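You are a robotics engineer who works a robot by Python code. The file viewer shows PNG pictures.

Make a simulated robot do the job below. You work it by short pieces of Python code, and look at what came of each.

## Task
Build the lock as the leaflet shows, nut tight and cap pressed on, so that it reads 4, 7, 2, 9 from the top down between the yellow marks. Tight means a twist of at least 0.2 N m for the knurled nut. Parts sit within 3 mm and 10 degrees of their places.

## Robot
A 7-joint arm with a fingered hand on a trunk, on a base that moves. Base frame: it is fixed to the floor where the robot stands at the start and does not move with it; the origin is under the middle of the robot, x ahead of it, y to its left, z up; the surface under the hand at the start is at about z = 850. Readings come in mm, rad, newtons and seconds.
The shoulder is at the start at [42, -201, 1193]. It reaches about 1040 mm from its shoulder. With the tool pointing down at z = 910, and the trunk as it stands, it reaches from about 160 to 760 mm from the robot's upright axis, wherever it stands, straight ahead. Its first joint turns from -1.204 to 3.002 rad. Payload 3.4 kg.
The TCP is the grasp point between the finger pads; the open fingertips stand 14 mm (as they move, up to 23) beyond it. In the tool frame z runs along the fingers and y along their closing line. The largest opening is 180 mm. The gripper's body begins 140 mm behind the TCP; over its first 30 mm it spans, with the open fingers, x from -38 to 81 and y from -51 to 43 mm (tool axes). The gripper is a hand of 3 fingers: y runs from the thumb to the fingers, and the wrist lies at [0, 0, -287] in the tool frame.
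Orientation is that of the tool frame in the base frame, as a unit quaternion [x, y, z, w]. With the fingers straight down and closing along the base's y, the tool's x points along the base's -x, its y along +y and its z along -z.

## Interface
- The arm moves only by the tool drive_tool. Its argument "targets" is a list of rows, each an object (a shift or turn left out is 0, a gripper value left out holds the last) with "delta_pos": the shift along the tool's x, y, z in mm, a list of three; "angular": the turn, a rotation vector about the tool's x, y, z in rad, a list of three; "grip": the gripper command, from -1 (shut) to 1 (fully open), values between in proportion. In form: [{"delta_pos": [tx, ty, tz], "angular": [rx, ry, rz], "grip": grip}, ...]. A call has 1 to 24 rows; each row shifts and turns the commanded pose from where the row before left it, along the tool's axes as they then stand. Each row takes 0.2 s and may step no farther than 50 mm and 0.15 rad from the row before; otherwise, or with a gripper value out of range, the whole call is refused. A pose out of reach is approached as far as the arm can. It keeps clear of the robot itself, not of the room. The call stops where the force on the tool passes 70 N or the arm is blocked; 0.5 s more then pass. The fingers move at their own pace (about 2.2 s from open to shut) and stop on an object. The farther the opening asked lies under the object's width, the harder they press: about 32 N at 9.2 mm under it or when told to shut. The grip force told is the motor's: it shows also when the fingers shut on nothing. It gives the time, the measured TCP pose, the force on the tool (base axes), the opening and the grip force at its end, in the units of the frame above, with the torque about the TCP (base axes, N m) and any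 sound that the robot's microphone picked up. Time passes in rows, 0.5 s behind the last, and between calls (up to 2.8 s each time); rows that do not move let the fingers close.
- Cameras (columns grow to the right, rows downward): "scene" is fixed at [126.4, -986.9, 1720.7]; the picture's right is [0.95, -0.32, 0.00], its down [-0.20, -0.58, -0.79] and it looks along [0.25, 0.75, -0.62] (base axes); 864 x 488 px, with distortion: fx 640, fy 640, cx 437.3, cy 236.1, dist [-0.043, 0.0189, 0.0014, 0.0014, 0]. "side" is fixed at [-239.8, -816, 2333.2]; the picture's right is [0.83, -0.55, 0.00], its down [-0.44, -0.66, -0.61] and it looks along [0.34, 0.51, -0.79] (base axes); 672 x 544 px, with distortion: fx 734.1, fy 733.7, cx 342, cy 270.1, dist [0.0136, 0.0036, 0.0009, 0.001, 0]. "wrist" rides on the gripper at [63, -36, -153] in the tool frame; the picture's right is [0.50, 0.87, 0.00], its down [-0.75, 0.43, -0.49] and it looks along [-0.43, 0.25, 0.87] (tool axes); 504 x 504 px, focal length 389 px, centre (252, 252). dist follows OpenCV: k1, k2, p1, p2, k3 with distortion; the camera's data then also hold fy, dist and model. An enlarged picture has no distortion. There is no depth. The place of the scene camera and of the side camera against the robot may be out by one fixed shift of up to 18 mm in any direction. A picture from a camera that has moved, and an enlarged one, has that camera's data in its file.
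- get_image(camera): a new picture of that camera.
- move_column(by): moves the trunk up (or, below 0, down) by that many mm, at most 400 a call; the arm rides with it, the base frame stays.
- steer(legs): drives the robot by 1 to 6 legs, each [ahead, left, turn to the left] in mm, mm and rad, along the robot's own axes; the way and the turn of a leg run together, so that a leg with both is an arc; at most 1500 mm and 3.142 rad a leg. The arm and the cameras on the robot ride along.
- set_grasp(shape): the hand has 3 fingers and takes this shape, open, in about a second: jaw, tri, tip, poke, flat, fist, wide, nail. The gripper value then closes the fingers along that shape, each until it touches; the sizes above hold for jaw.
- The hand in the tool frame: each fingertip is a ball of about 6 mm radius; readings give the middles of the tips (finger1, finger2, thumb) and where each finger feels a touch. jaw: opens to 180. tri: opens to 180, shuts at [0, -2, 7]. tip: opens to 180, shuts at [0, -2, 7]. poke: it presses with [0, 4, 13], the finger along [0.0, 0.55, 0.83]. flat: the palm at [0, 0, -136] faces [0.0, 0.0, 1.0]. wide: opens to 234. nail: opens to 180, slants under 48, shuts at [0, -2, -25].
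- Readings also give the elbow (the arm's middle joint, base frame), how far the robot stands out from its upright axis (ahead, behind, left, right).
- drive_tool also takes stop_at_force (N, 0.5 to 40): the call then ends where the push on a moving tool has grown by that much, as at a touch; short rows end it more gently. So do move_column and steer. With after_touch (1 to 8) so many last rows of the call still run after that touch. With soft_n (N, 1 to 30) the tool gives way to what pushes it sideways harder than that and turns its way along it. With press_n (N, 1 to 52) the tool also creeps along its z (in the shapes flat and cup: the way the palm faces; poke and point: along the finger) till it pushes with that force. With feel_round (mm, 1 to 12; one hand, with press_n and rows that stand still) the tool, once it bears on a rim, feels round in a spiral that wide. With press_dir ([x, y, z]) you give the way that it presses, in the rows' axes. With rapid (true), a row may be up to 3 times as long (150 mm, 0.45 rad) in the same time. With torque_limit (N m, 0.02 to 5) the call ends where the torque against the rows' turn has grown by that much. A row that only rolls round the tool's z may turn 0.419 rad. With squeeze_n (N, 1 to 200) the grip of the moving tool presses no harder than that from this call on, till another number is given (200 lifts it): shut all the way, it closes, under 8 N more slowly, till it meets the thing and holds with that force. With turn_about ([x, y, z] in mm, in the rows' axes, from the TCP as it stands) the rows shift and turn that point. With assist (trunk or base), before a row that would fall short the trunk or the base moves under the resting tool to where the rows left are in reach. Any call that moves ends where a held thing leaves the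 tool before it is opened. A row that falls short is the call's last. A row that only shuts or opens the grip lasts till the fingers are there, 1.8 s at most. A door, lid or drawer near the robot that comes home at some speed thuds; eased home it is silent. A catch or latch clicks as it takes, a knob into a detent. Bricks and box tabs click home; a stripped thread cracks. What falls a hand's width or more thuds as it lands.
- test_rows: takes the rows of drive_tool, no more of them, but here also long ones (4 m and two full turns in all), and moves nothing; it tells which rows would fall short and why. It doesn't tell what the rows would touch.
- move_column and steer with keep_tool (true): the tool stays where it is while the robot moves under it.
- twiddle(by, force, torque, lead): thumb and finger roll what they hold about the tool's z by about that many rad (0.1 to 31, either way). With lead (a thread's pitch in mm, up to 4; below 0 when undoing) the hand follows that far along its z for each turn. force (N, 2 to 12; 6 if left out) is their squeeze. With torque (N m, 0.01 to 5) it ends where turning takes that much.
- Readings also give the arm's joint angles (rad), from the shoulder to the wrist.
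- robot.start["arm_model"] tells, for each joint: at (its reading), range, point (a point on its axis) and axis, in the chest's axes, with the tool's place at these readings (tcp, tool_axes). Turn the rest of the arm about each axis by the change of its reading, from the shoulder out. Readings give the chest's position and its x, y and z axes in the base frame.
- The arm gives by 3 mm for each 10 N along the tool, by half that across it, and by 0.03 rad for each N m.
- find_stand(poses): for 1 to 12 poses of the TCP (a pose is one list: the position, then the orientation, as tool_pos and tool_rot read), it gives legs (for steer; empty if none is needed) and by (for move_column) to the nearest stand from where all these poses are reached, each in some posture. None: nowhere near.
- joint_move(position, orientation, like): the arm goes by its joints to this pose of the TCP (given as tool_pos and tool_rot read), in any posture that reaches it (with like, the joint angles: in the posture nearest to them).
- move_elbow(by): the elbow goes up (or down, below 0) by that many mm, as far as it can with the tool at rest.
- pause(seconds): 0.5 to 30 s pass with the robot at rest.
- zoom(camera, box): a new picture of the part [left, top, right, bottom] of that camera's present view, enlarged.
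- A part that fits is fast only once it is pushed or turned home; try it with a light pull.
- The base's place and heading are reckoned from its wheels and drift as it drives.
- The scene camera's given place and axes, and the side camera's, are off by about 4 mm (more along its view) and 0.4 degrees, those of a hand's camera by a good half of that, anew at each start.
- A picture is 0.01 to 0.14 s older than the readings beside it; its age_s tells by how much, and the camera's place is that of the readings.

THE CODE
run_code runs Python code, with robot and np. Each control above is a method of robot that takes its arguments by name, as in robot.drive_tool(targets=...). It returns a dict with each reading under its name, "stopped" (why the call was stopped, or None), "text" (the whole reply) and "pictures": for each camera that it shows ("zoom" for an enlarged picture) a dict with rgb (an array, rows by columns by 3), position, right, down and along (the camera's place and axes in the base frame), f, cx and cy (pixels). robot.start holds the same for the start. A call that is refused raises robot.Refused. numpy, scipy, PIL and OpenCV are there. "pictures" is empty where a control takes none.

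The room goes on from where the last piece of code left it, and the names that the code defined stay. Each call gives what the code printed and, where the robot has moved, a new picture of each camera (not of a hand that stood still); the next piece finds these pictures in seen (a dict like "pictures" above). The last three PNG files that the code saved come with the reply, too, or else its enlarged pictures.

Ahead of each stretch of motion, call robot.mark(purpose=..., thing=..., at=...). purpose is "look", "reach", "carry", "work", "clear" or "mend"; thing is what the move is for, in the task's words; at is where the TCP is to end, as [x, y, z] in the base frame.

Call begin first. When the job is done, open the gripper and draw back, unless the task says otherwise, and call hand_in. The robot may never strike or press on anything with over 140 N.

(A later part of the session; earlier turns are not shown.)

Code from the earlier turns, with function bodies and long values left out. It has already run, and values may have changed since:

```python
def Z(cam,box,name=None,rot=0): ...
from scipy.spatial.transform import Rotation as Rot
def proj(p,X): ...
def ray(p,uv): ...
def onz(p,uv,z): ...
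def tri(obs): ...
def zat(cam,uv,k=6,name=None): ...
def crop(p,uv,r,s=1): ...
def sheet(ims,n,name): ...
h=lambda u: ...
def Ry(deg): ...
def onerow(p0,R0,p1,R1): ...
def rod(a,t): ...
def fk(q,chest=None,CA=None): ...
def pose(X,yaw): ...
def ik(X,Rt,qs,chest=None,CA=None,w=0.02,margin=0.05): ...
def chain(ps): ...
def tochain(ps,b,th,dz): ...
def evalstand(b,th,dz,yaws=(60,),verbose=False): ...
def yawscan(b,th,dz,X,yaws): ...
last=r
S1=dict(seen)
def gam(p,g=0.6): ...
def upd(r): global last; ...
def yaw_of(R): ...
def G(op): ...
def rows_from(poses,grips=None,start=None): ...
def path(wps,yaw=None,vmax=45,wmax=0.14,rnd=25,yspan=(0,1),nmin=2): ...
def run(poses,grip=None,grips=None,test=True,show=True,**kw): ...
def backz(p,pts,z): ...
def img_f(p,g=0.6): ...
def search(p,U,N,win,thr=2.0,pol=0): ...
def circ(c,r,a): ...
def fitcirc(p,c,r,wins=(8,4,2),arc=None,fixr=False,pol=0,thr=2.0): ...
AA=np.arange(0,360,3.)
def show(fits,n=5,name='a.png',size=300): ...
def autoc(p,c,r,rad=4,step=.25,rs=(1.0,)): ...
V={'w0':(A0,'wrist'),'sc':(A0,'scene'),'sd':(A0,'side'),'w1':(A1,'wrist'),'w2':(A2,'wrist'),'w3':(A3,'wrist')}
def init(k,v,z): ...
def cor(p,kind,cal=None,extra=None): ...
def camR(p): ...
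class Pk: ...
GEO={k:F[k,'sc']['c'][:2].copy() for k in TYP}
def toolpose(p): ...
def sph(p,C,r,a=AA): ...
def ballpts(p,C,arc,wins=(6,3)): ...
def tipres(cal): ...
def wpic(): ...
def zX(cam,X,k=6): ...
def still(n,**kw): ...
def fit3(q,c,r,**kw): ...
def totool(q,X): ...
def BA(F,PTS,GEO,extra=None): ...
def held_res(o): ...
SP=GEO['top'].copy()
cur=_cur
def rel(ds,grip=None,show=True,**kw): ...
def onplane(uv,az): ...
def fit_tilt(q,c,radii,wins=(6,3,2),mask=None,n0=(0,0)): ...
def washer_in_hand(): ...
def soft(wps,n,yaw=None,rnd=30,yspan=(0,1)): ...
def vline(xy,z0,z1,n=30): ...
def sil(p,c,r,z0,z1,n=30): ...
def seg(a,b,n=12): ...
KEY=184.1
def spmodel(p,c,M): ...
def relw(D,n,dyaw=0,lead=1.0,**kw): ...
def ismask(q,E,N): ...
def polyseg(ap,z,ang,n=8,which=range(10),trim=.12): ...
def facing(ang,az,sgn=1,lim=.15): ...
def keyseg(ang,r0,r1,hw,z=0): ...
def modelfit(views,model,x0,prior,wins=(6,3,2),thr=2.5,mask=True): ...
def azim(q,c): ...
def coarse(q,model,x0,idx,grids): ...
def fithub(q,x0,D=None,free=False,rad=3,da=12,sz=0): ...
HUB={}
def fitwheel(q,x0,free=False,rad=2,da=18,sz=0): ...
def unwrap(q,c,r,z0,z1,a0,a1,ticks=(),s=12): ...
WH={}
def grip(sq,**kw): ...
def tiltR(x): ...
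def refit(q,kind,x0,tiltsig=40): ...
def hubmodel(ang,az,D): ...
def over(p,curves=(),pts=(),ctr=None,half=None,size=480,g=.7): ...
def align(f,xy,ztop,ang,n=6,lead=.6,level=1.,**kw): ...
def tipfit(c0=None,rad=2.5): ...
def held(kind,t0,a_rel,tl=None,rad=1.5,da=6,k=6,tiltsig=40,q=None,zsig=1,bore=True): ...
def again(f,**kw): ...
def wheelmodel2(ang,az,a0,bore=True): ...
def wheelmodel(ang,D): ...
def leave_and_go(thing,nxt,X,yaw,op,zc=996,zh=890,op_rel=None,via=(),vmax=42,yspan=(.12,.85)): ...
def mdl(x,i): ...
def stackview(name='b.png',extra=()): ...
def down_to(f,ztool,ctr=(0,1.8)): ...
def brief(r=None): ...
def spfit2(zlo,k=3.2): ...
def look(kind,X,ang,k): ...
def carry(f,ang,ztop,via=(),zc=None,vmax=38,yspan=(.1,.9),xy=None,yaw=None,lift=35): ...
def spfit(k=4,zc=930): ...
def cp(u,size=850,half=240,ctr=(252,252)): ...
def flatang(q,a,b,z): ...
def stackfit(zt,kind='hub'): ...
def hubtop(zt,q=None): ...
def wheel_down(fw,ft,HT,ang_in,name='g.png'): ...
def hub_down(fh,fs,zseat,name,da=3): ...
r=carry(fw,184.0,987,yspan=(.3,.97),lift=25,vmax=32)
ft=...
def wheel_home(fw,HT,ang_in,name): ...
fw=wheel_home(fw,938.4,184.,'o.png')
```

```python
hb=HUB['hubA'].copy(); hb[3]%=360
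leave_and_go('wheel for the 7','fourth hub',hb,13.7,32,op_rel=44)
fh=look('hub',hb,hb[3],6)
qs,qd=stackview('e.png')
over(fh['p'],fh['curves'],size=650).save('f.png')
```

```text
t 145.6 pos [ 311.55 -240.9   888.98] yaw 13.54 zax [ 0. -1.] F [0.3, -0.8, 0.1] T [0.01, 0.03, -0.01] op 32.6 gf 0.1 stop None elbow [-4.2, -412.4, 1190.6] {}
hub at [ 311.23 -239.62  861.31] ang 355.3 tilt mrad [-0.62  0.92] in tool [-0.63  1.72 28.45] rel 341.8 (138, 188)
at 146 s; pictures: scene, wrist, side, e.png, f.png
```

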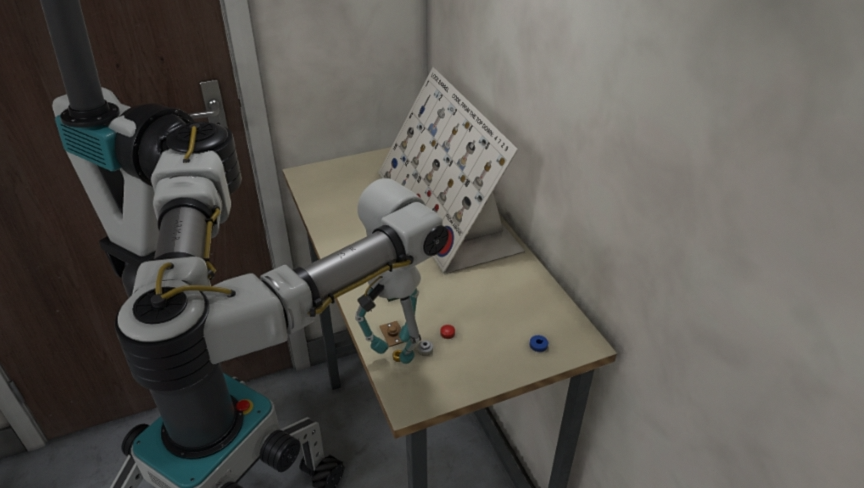

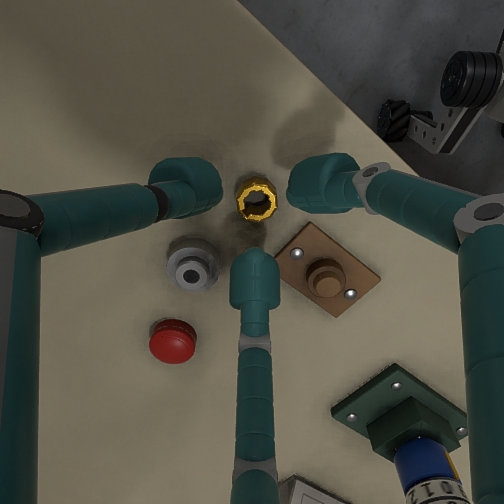

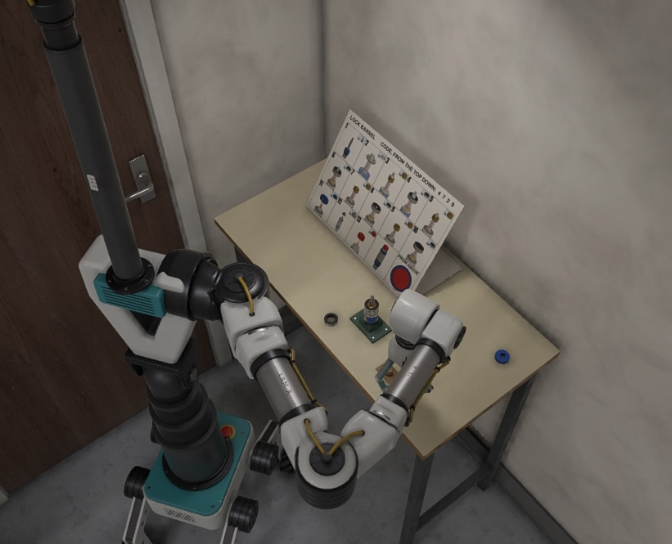

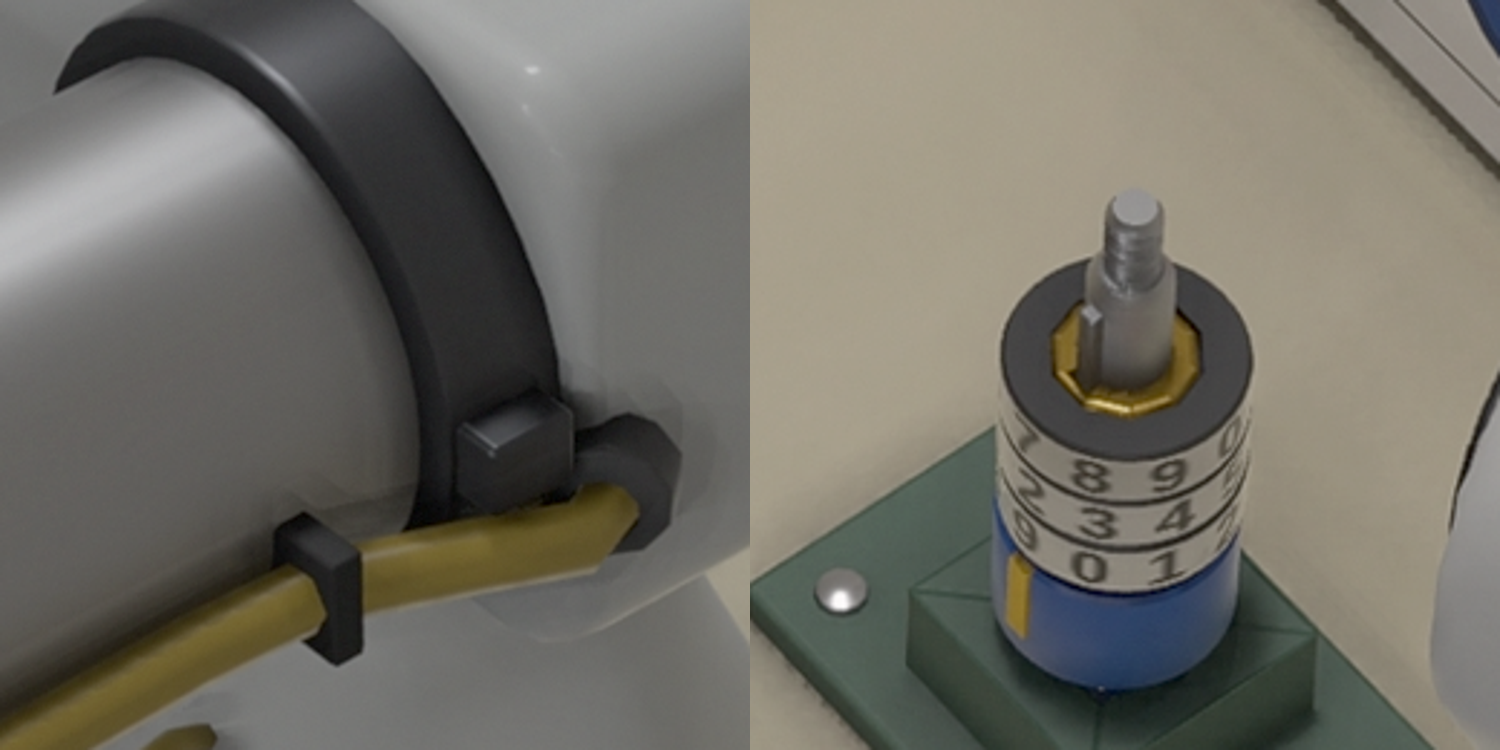

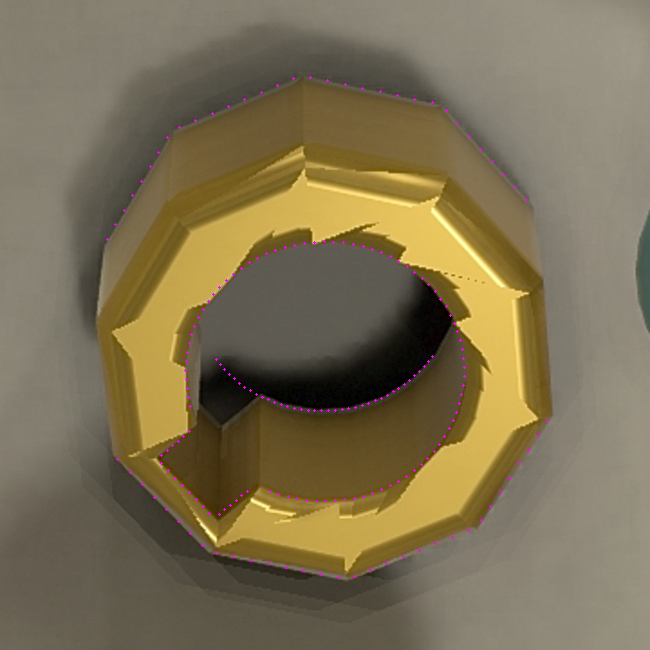

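```python
ZTOP=938.4
A8={'nut':zX('wrist',[*GEO['nut'],860],6),'cap':zX('wrist',[416,-212,858],6)}
down_to(fh,4.6,(.1,1.8))
robot.mark(purpose="work",thing="grip the fourth hub",at=[311.3,-240.,865.5])
grip(9)
fh=held('hub',[0,1.8,3.8],fh['a'],rad=1.8,da=6); im1=over(fh['p'],fh['curves'],size=600,half=190)
def carry(f,ang,ztop,via=(),zc=None,vmax=38,yspan=(.1,.9),xy=None,yaw=None,lift=35,wmax=.135,rnd=30):
    p,R=cur(); xy=SP[:2] if xy is None else xy
    if yaw is None: yaw=ang-f['a']; yaw=(yaw+75)%360-75
    n_=Ry(yaw).apply(f['tl']); Rc=np.cross(n_,[0,0,1.]); Rf=Rot.from_rotvec(Rc)*Ry(yaw)
    tg=np.r_[xy,ztop]-Rf.apply(f['t']); zc=zc or tg[2]+8
    d=tg[:2]-p[:2]; L=np.linalg.norm(d); d/=L
    wps=[[p[0],p[1],p[2]+lift]]+list(via)+[[*(tg[:2]-d*min(75,L*.8)),zc],[*tg[:2],zc],tg]
    P=path(wps,yaw,vmax=vmax,rnd=rnd,yspan=yspan,wmax=wmax); n=len(P); print('rows',n)
    return run([(X,Rot.from_rotvec(Rc*(i+1)/n)*R_) for i,(X,R_) in enumerate(P)])
r=None
if last['grasp_force']>5 and 14<last['opening']<22 and fh['n'][0]>85:
    robot.mark(purpose="carry",thing="fourth hub",at=[float(SP[0]),float(SP[1]),952])
    r=carry(fh,KEY-12,987.5,yspan=(.02,1),wmax=.146,lift=50)
if r:
    fh=held('hub',fh['t'],fh['a'],tl=fh['tl'],rad=1.2,da=3,tiltsig=25); fs=spfit()
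    sheet([im1,over(fh['p'],fh['curves'],size=600,half=190),over(fs['p'],fs['curves'],ctr=(252,252),half=250,size=600)],3,'p.png')
else: im1.save('p.png')
```

```text
t 147.3 pos [ 310.72 -239.76  866.  ] yaw 13.56 zax [ 0. -1.] F [-0.3, -0.5, 0.3] T [-0.07, 0.0, -0.01] op 32.6 gf 0.0 stop None elbow [-0.1, -411.7, 1185.0] {}
t 148.8 pos [ 310.78 -239.75  865.9 ] yaw 13.57 zax [ 0. -1.] F [0.1, 0.1, -0.8] T [-0.03, 0.02, 0.0] op 18.0 gf 8.7 stop None elbow [-0.1, -411.7, 1185.0] {'mean force': [0.01, 0.08, 0.17], 'touch': [[8.1, 6.3, 6.8], [-10.5, 6.6, 7.2], [-0.1, -8.2, 5.7]]}
hub at [ 311.   -238.46  861.51] ang 354.0 tilt mrad [-40.75   3.64] in tool [-0.27  1.84  4.  ] rel 340.5 (129, 154)
rows 24
t 154.9 pos [360.76 -44.56 992.31] yaw 191.59 zax [ -3. -35.] F [0.6, -0.1, -0.1] T [0.0, 0.01, -0.02] op 17.2 gf 8.5 stop None elbow [241.1, -363.5, 1213.9] {'touch': [[8.2, 7.1, 6.3], [-10.4, 6.5, 6.5], [0.3, -8.4, 7.0]]}
hub at [361.65 -46.71 988.85] ang 532.3 tilt mrad [-20.64   0.8 ] in tool [0.22 1.64 3.53] rel 340.7 (136, 158)
spindle [360.99 -45.74 971.77] [0.08 0.09 0.49] (62, 76)
at 155 s; pictures: scene, wrist, side, p.png
```

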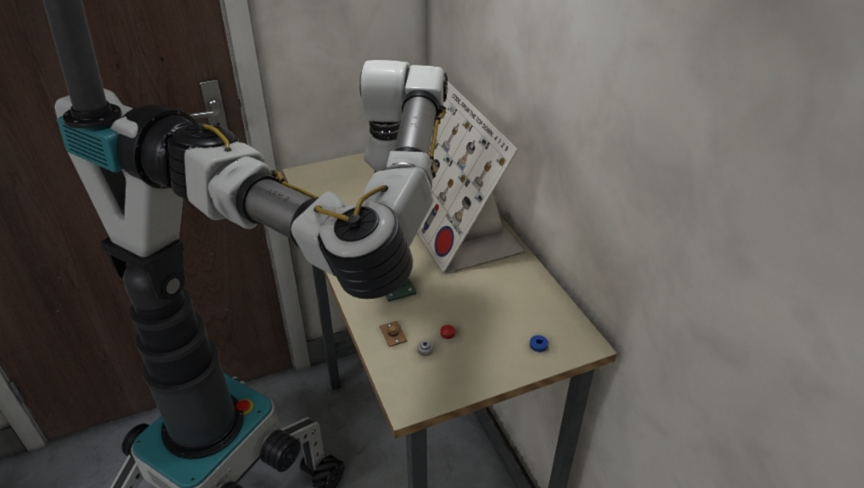

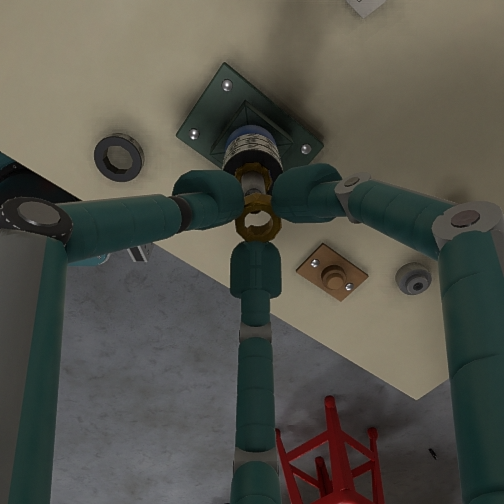

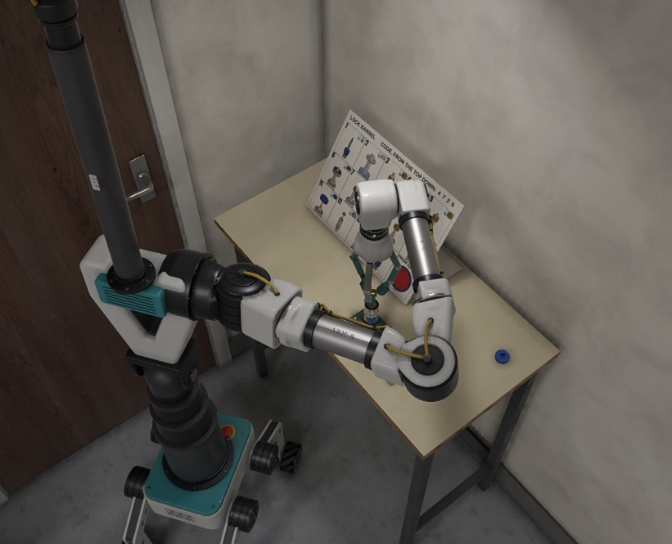

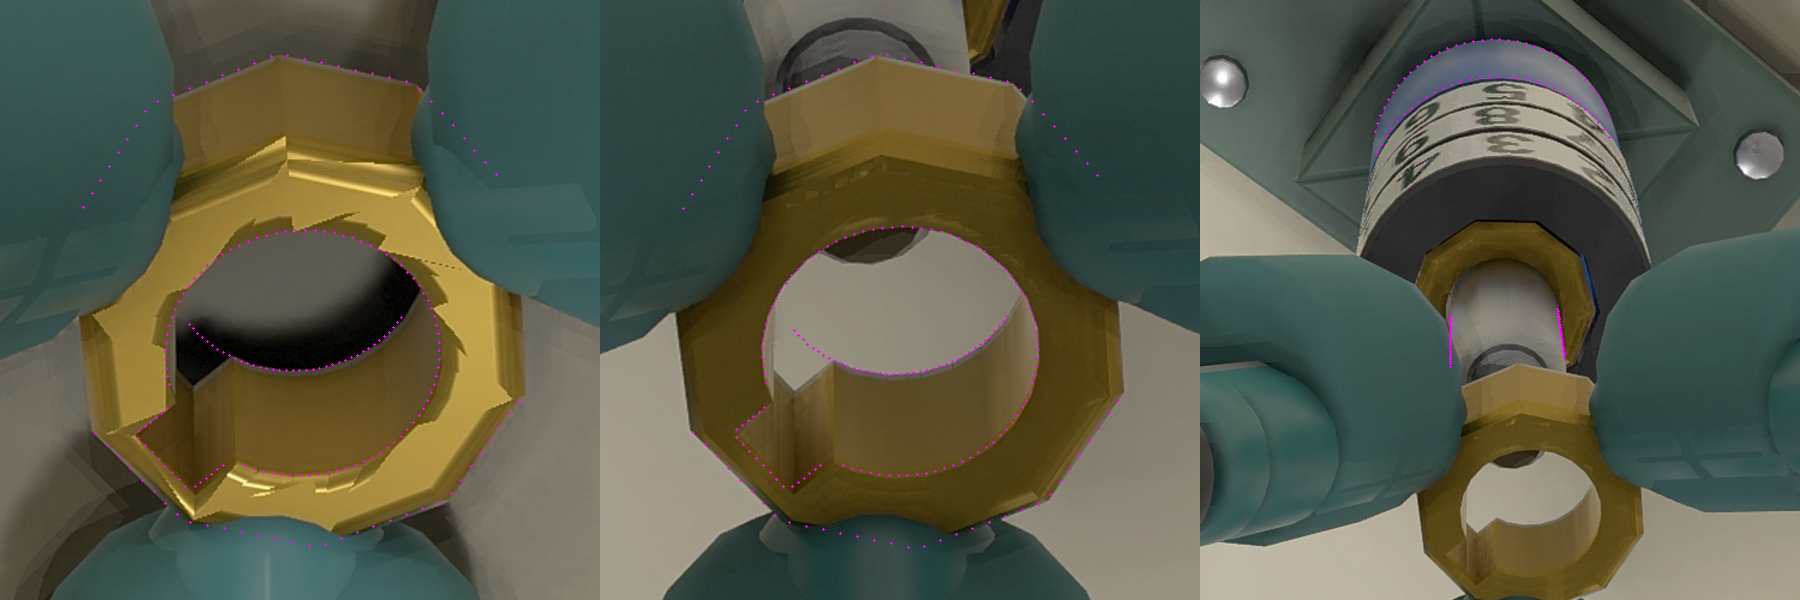

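```python
fh,ft=hub_down(fh,fs,949.5,'q.png'); print(last['fingertips'])
```

```text
shift [ -0.66   0.96 -19.25] turn deg [ 1.18  0.08 11.82]
t 156.6 pos [360.57 -43.23 972.22] yaw 203.58 zax [ -4. -15.] F [-0.2, 0.5, 0.6] T [-0.02, 0.0, -0.02] op 17.2 gf 9.0 stop None elbow [235.8, -368.2, 1213.3] {'touch': [[7.6, 6.9, 6.6], [-10.1, 7.3, 6.7], [-0.5, -8.1, 7.4]]}
hub at [361.74 -44.58 968.21] ang 544.6 tilt mrad [-4.19  3.35] in tool [0.15 1.66 3.66] rel 341.0 (105, 126)
tip [361.03 -44.75 971.54] (132, 151)
error [-0.71 -0.17  3.33]
shift [ -0.71  -0.17 -19.47] turn deg [ 0.    0.   -0.51]
t 158.5 pos [358.7  -43.07 954.07] yaw 203.15 zax [ -4. -16.] F [0.2, -0.7, -0.1] T [0.0, 0.01, 0.01] op 17.2 gf 8.6 stop None elbow [230.5, -369.4, 1214.3] {'touch': [[8.1, 6.9, 7.0], [-10.5, 7.4, 5.7], [-0.1, -8.3, 7.2]]}
hub at [359.45 -44.92 950.92] ang 544.9 tilt mrad [-7.56 -5.14] in tool [0.27 1.79 3.25] rel 341.7 (73, 113)
[[12.0, 7.5, 6.9], [-13.2, 7.6, 5.4], [0.8, -12.1, 7.0]]
at 158 s; pictures: scene, wrist, side, q.png
```

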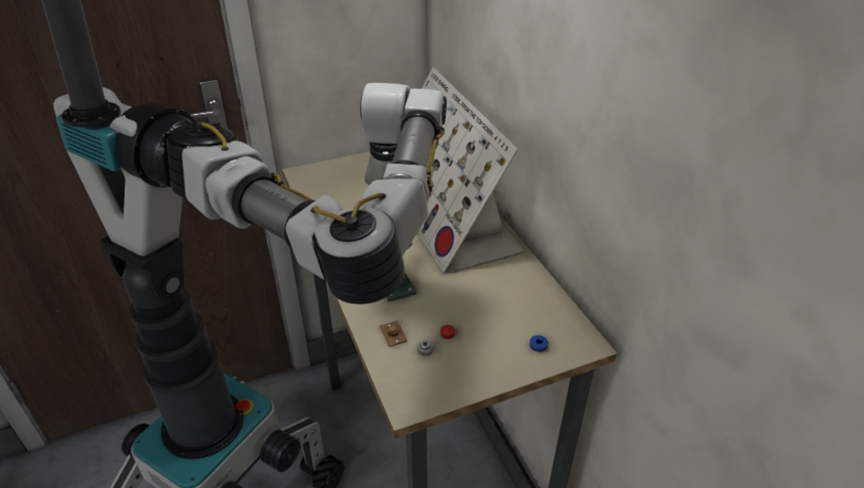

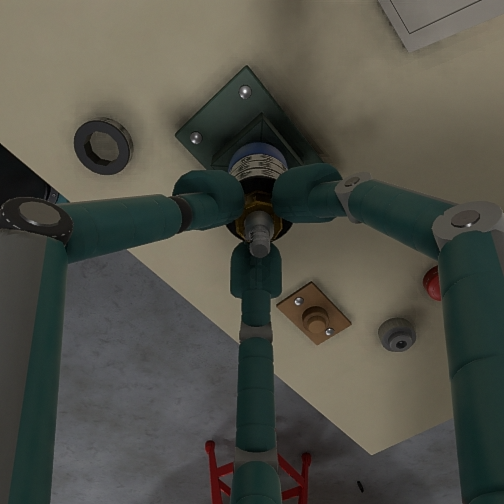

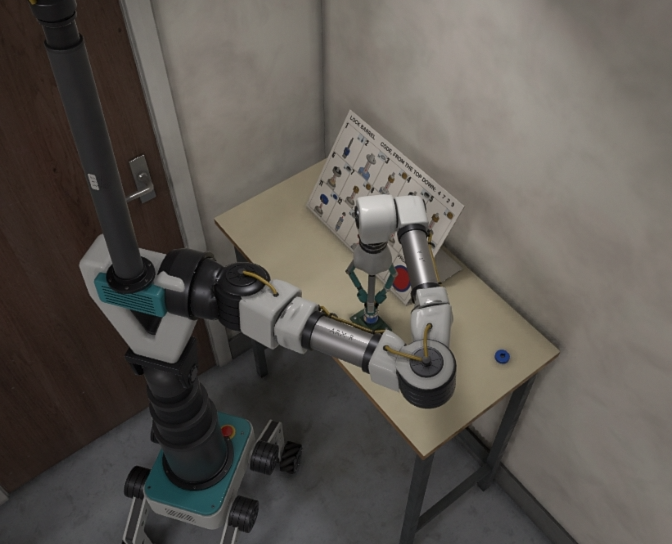

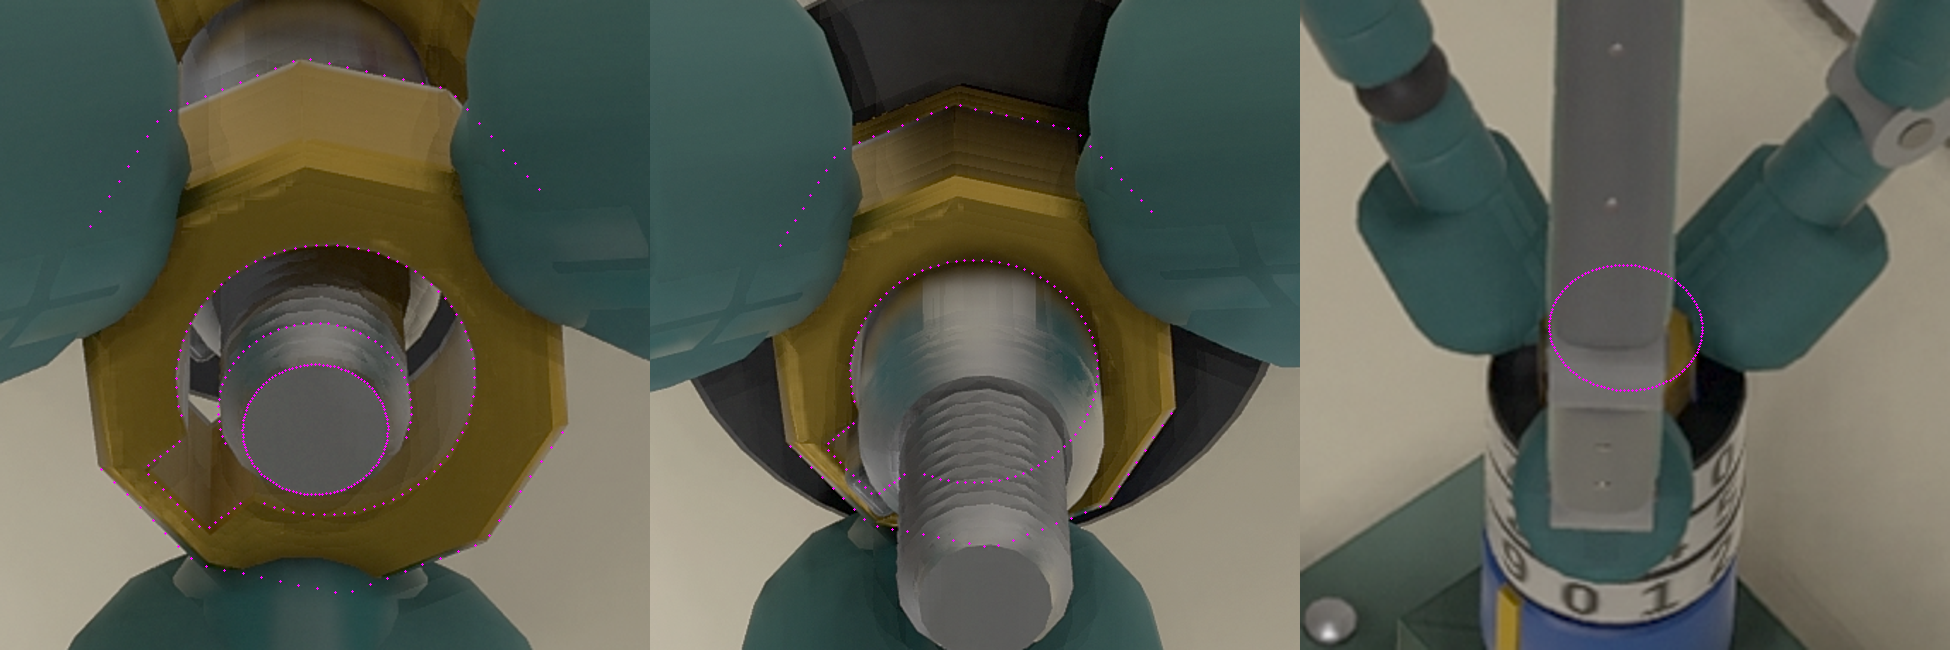

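```python
relw([.3,-.2,-1.8],2,dyaw=-.4,stop_at_force=3)
w_=WH['whB']; w_[2]=861
r=leave_and_go('fourth hub','wheel for the 4',w_,131,46,op_rel=40,yspan=(.08,.85))
if r:
    fw=look('wheel',w_,111.7,5)
    qs,qd=stackview('e.png')
    over(fw['p'],fw['curves'],size=650).save('f.png')
```

```text
t 159.3 pos [358.91 -43.39 953.47] yaw 202.59 zax [ -3. -16.] F [-0.4, -0.1, 3.3] T [0.0, -0.01, 0.0] op 17.2 gf 8.7 stop None elbow [230.5, -369.4, 1214.3] {'touch': [[8.0, 6.6, 7.1], [-10.4, 6.7, 5.5], [-0.7, -7.6, 7.5]]}
t 163.6 pos [286.39  14.23 888.13] yaw 130.99 zax [-3. -4.] F [-0.1, -0.4, -0.6] T [0.05, 0.0, 0.02] op 47.6 gf 0.1 stop None elbow [280.6, -336.5, 1209.8] {}
wheel at [289.01  16.89 860.05] ang 111.7 tilt mrad [-1.16 -1.55] in tool [-0.9  -3.41 27.71] rel -19.3 (190, 250)
at 164 s; pictures: scene, wrist, side, e.png, f.png
```

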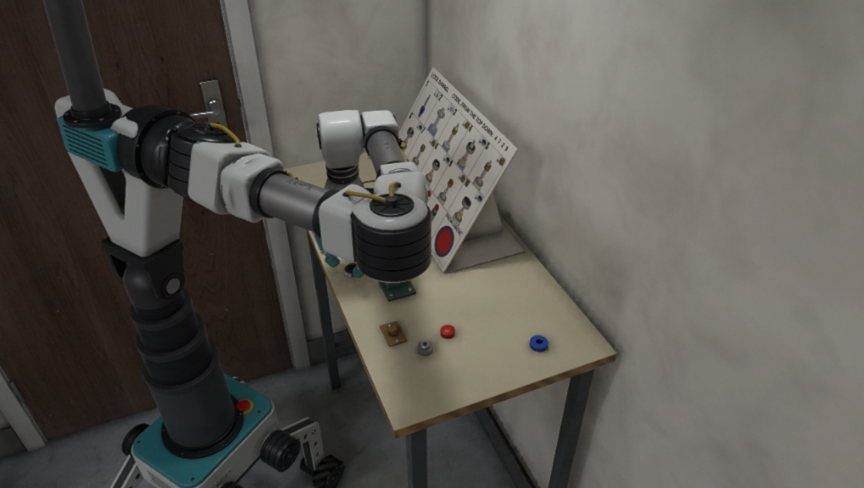

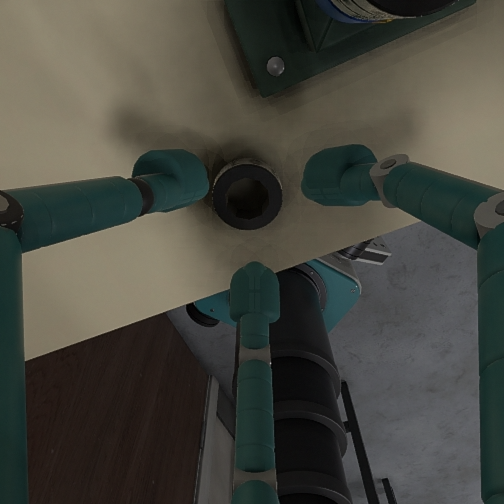

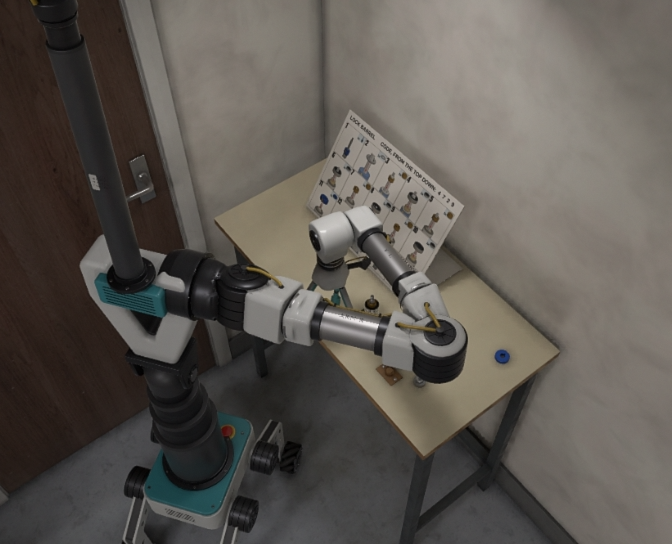

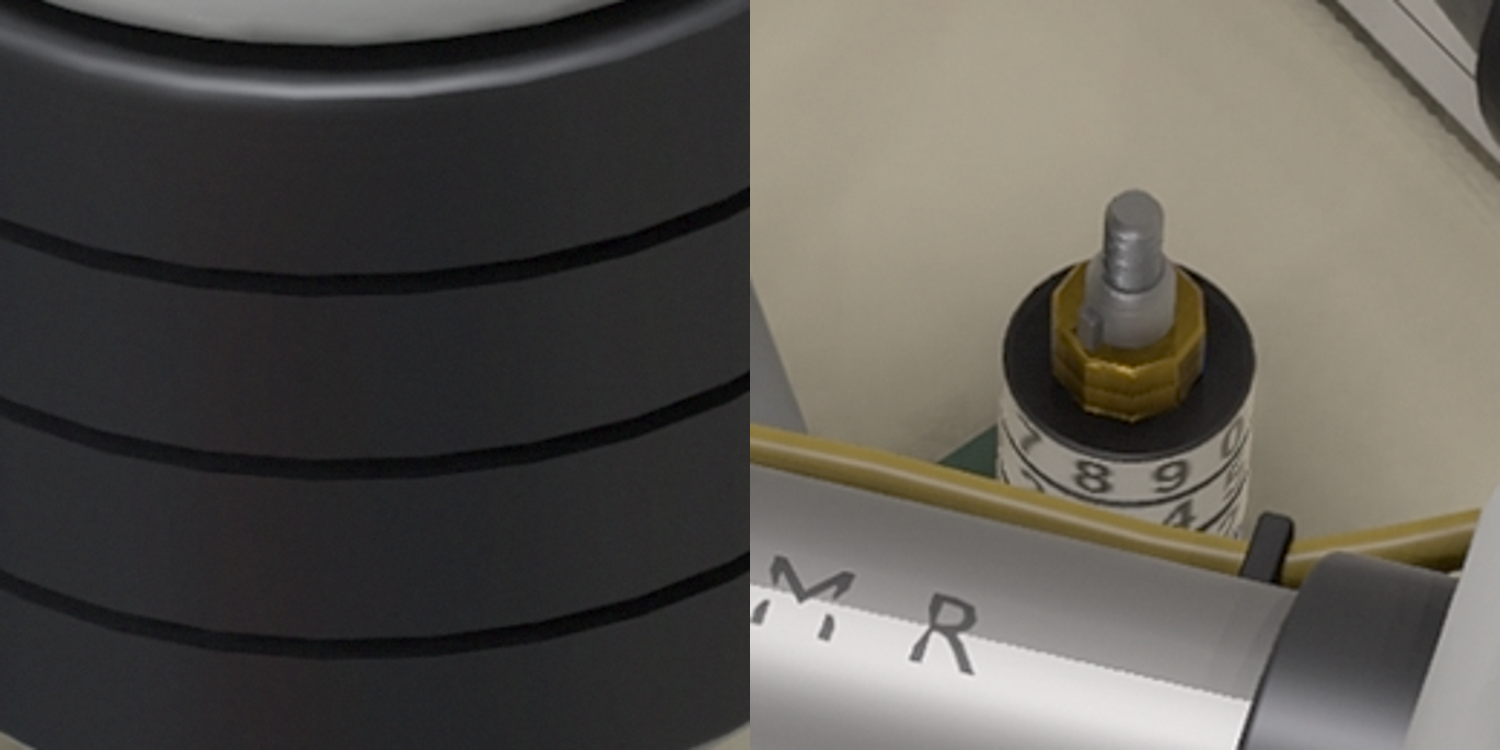

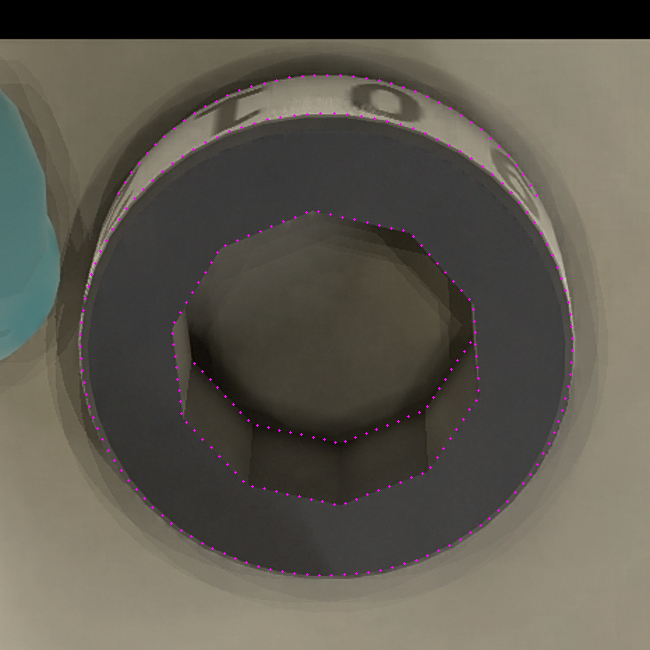

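```python
down_to(fw,4.5,(.3,1.3))
robot.mark(purpose="work",thing="grip the wheel for the 4",at=[288.,16.5,865.])
grip(11)
fw=held('wheel',[.5,1.5,3.6],fw['a'],rad=2,da=6,k=4.5); im1=over(fw['p'],fw['curves'],size=600)
r=None
if last['grasp_force']>6 and 26<last['opening']<34 and fw['n'][0]>140:
    robot.mark(purpose="carry",thing="wheel for the 4",at=[float(SP[0]),float(SP[1]),952])
    r=carry(fw,184.0,987.5,yspan=(.3,.99),lift=60,vmax=28,wmax=.145)
if r:
    fw=held('wheel',fw['t'],fw['a'],tl=fw['tl'],rad=1.5,da=3,tiltsig=20,k=4.5); ft=tipfit(rad=3.5); fg=hubtop(949.5)
    sheet([im1,over(fw['p'],fw['curves']+ft['curves'],size=600),over(fg['p'],fg['curves'],ctr=(252,252),half=200,size=600)],3,'r.png')
else: im1.save('r.png')
```

```text
t 165.2 pos [288.08  18.18 865.94] yaw 131.09 zax [4. 2.] F [0.5, -0.3, 0.3] T [-0.01, 0.03, 0.02] op 47.6 gf 0.1 stop None elbow [288.6, -333.4, 1206.4] {}
t 166.6 pos [288.13  18.13 865.84] yaw 131.09 zax [4. 2.] F [0.2, -0.1, -0.5] T [-0.01, 0.0, 0.02] op 31.2 gf 8.4 stop None elbow [287.6, -331.4, 1207.5] {'mean force': [0.23, -0.02, 0.27], 'touch': [[14.8, 9.0, 6.8], [-14.7, 9.2, 6.8], [0.0, -15.3, 5.8]]}
wheel at [288.49  17.23 861.47] ang 112.1 tilt mrad [  0.26 -13.54] in tool [0.58 0.78 4.3 ] rel -19.0 (177, 210)
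rows 13
t 169.8 pos [358.9  -45.29 991.73] yaw 202.78 zax [-4. -6.] F [0.5, 0.3, 0.3] T [0.02, 0.02, -0.03] op 29.8 gf 10.8 stop None elbow [236.0, -368.4, 1215.4] {'touch': [[15.0, 10.1, 6.4], [-15.1, 10.0, 7.5], [0.0, -14.9, 7.1]]}
wheel at [360.24 -46.72 987.01] ang 184.1 tilt mrad [-0.83 -5.05] in tool [0.67 1.4  3.95] rel -18.7 (182, 218)
tip [360.17 -46.55 971.5 ] (138, 148)
hub on spindle [360.31 -46.36 949.5  184.06] [0.03 0.02 0.01 0.49] (71, 80)
at 170 s; pictures: scene, wrist, side, r.png
```

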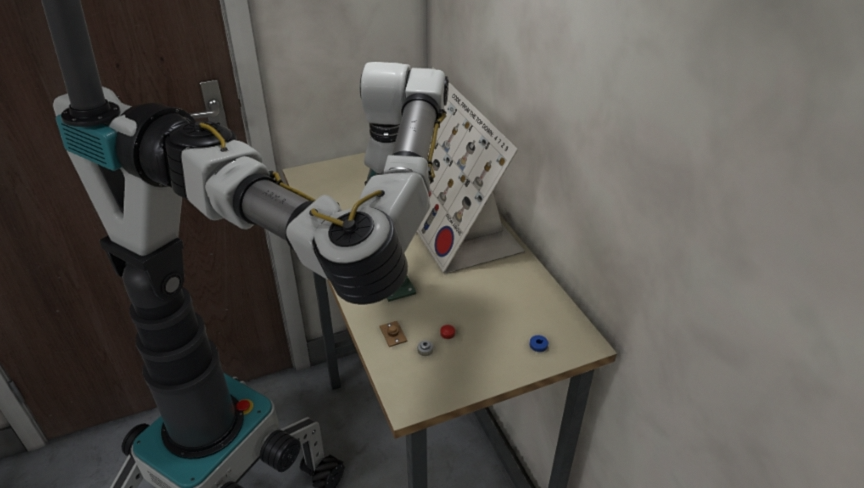

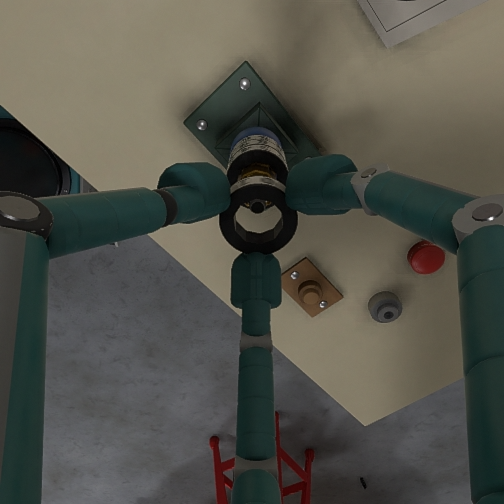

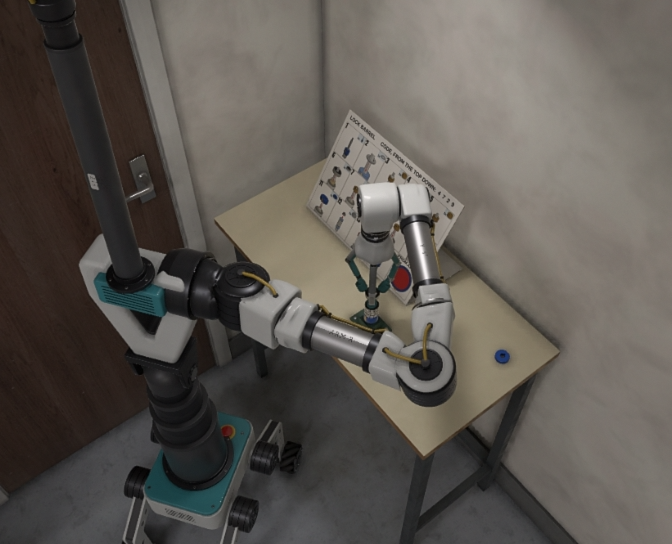

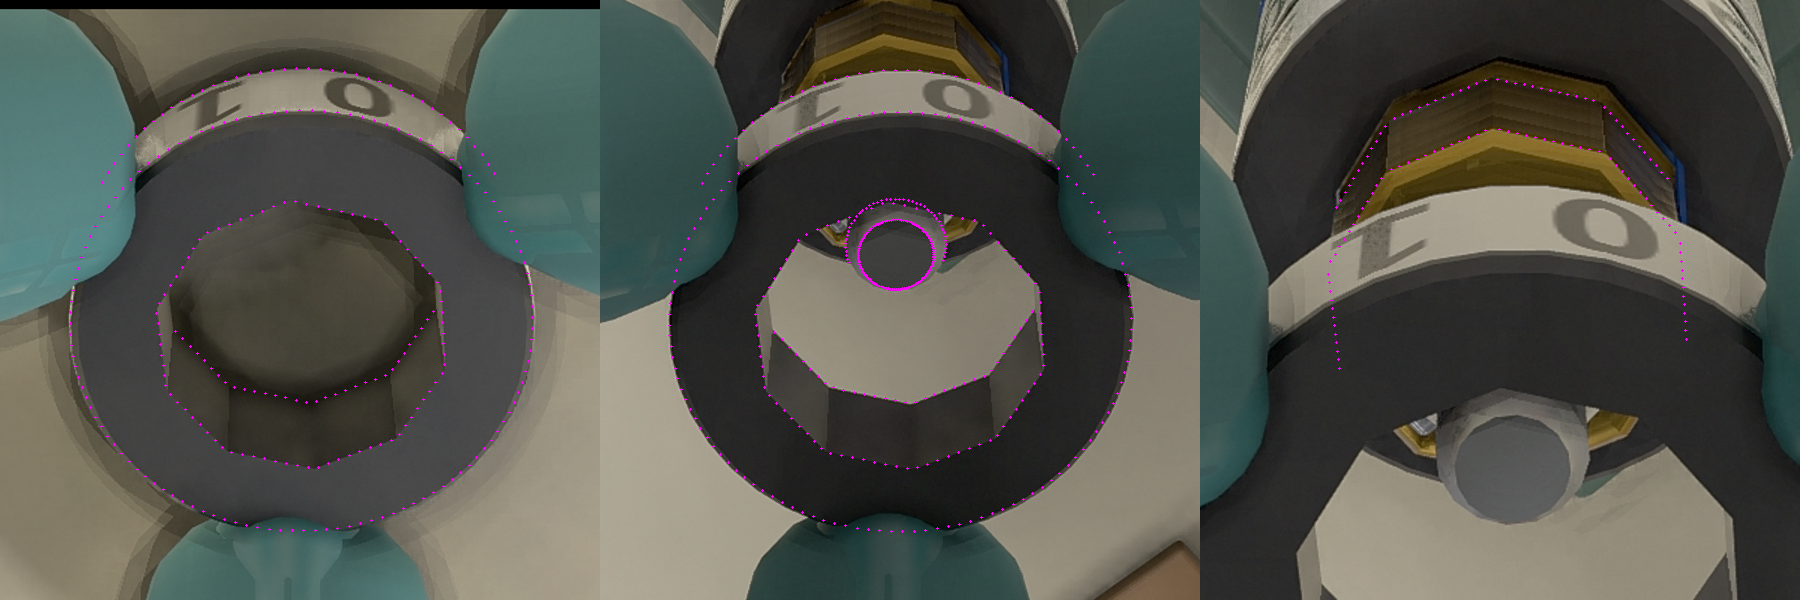

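```python
align(fw,ft['x'],949.5+11+2.5,184.,n=6,lead=.5,stop_at_force=4)
fw=again(fw,k=4.5,bore=False,zsig=.2)
fw=wheel_home(fw,949.7,184.,'s.png')
```

```text
shift [ -0.07   0.16 -24.01] turn deg [ 0.05  0.29 -0.08]
t 171.7 pos [359.22 -45.   967.39] yaw 202.73 zax [-5. -6.] F [0.0, 0.6, -0.2] T [0.05, 0.02, -0.01] op 29.5 gf 10.7 stop None elbow [228.4, -369.2, 1217.2] {'touch': [[14.0, 9.3, 7.3], [-15.2, 9.8, 7.2], [0.1, -14.1, 7.2]]}
wheel at [360.97 -46.07 963.16] ang 183.3 tilt mrad [-0.64 -7.43] in tool [0.57 1.6  3.92] rel -19.4 (150, 187)
spindle [360.4  -45.22 971.88] [0.12 0.17 0.42] (125, 141)
error [-0.57  0.85  8.73]
t 173.9 pos [358.66 -44.72 953.61] yaw 203.38 zax [-8. -5.] F [0.0, 0.5, 0.3] T [0.0, 0.04, -0.02] op 29.8 gf 11.0 stop None elbow [229.4, -368.1, 1220.4] {'touch': [[15.0, 9.8, 7.8], [-14.6, 10.9, 6.9], [-0.3, -14.2, 6.4]]}
wheel at [359.82 -46.06 949.79] ang 183.7 tilt mrad [-3.39 -0.68] in tool [0.88 1.79 3.43] rel -19.6 (139, 174)
at 174 s; pictures: scene, wrist, side, s.png
```

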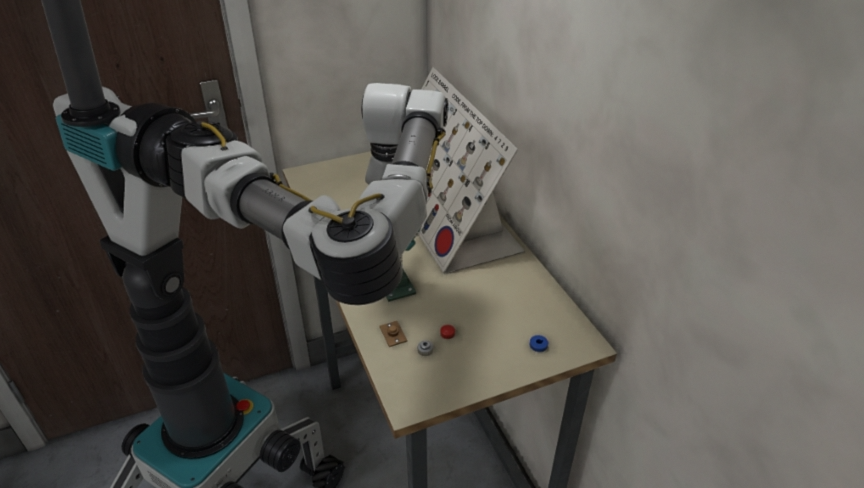

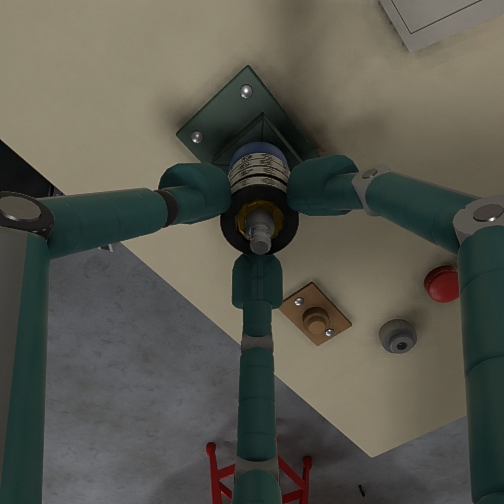

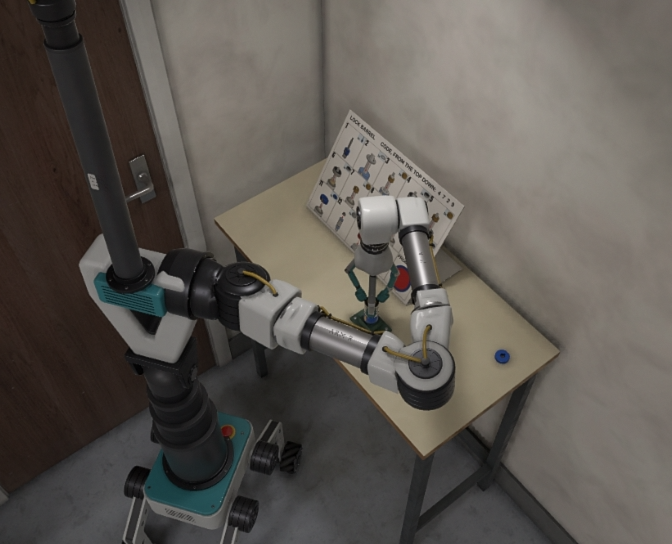

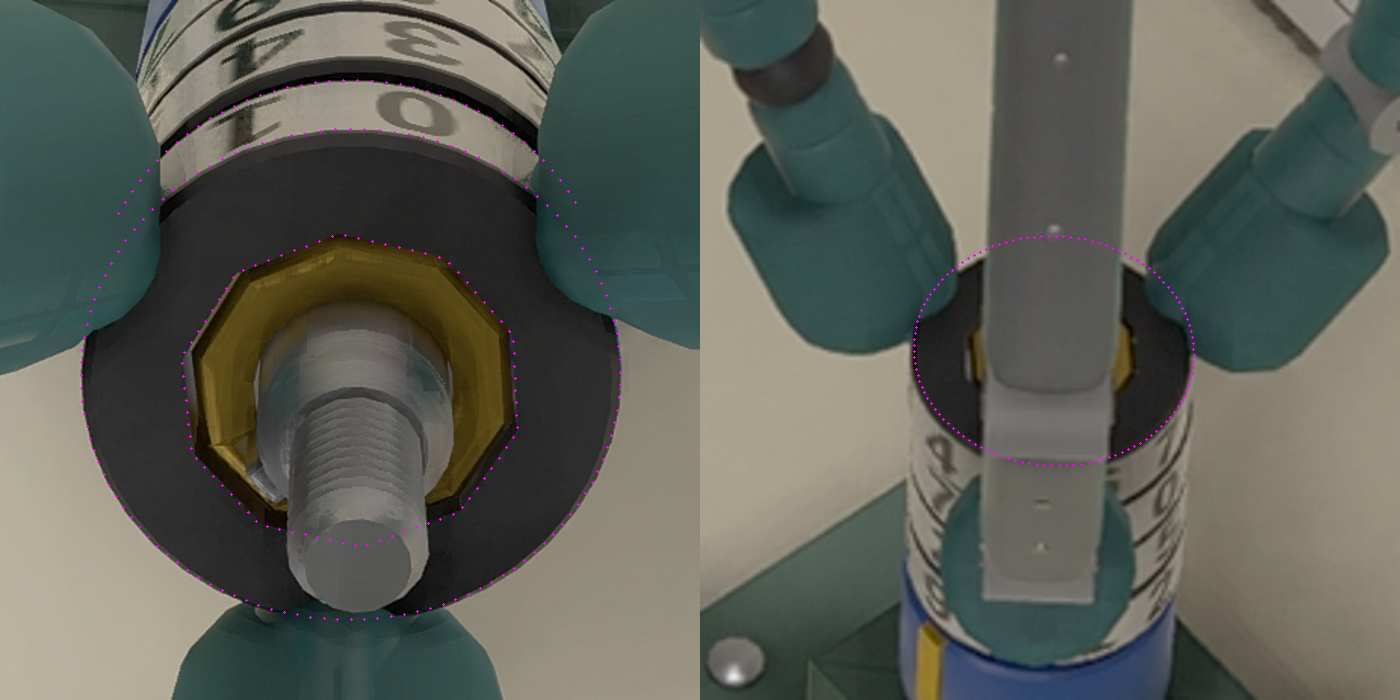

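```python
CD=dict(ro=17.,ch=.9,ri=6.25,kr=8.45,kw=1.95,hb=9.4,h=9.8)
def collarmodel(ang,az,bore=True,D=None):
    D=D or CD
    c=[circ([0,0,-D['ch']],D['ro'],ang+np.arange(12,349,3.)),circ([0,0,0],D['ri'],ang+np.arange(25,336,4.))]+keyseg(ang,D['ri']+.2,D['kr'],D['kw'])+[circ([0,0,-D['hb']],D['ro'],az+np.arange(-60,61,3.))]
    if bore: c+=[circ([0,0,-D['h']],D['ri'],az+180+np.arange(-50,51,3.))]
    return c
ims=[]; angs=[]
for v,(A,cn) in V.items():
    if ('collar',cn) not in A: continue
    q=cor(A['collar',cn],v); az=azim(q,GEO['collar']); ks=list(CD)
    def mdl(x,i): return [c+x[:3] for c in collarmodel(x[3],az,True,dict(zip(ks,x[4:])))]
    g=np.arange(-2.5,2.6,.15); x=coarse(q,mdl,np.r_[GEO['collar'],860,0,[CD[k] for k in ks]],(0,1,3),(g,g,np.arange(-20,21,2)))
    x,sd,n=modelfit([q],mdl,x,[3,3,0,10,.1,.3,.2,.2,.2,.7,.7],wins=(4,3,2),thr=1.2); print(v,x,n); ims.append(over(q,mdl(x,0),size=450)); angs.append(x[3])
sheet(ims,4,'t.png')
```

```text
w0 [ 562.82 -291.85  860.      1.33   16.92    0.84    6.19    8.36    2.04    9.36    9.79] (272, 277)
sc [ 563.19 -292.27  860.      0.44   16.93    0.86    6.13    8.36    1.99    9.38    9.92] (260, 265)
sd [ 563.18 -292.18  860.      1.02   16.96    0.89    6.13    8.39    2.      9.28    9.67] (270, 277)
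w3 [ 562.7  -291.57  860.      0.94   17.      0.63    6.22    8.35    2.06    9.28    9.71] (211, 233)
at 174 s; pictures: t.png
```

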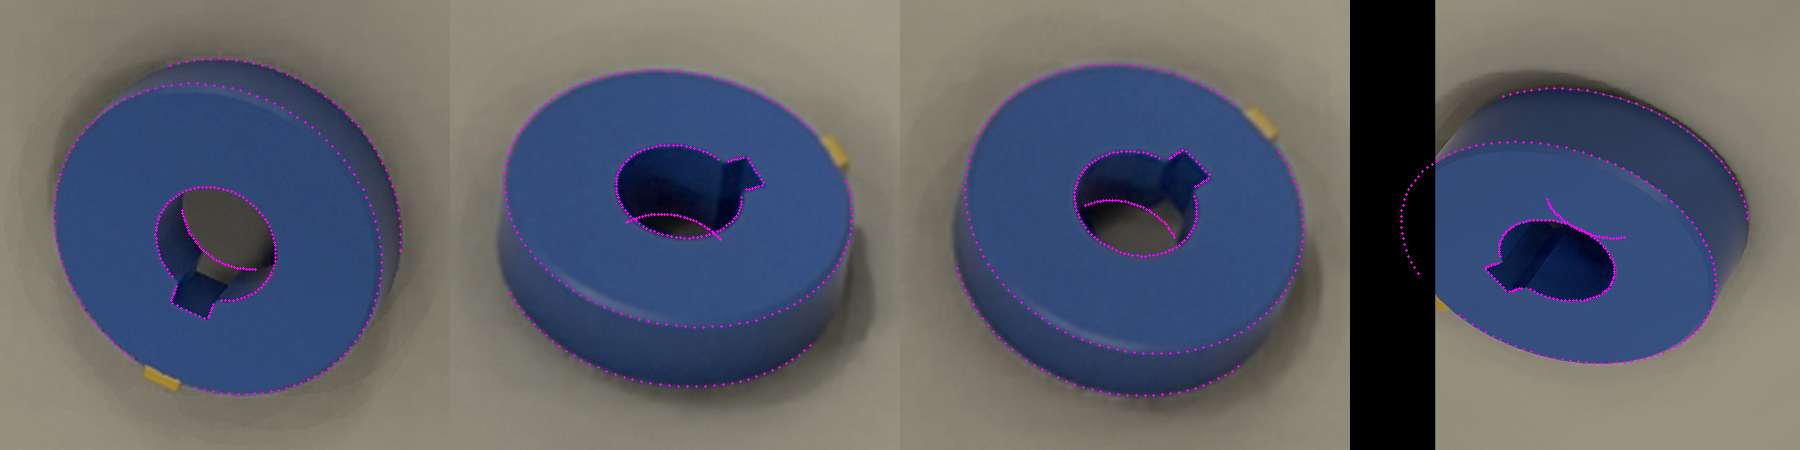

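```python
CD=dict(ro=16.96,ch=.85,ri=6.2,kr=8.38,kw=2.02,hb=9.35,h=9.8)
a=cor(S1['scene'],'sc'); b=cor(S1['side'],'sd'); da=ray(a,(429,100))[:2]; db=ray(b,(323,130))[:2]
t=np.linalg.solve(np.c_[da,-db],(b['position']-a['position'])[:2]); print('room corner',a['position'][:2]+da*t[0])
print('table back corner',onz(a,(617,352),850),'skirting',onz(a,(520,470),0),onz(b,(560,505),0))
```

```text
room corner [652.26 623.07]
table back corner [ 691.25 -353.24  850.  ] skirting [713.33 -51.09   0.  ] [ 811.29 -510.35    0.  ]
at 174 s; pictures: none, as the robot has not moved
```

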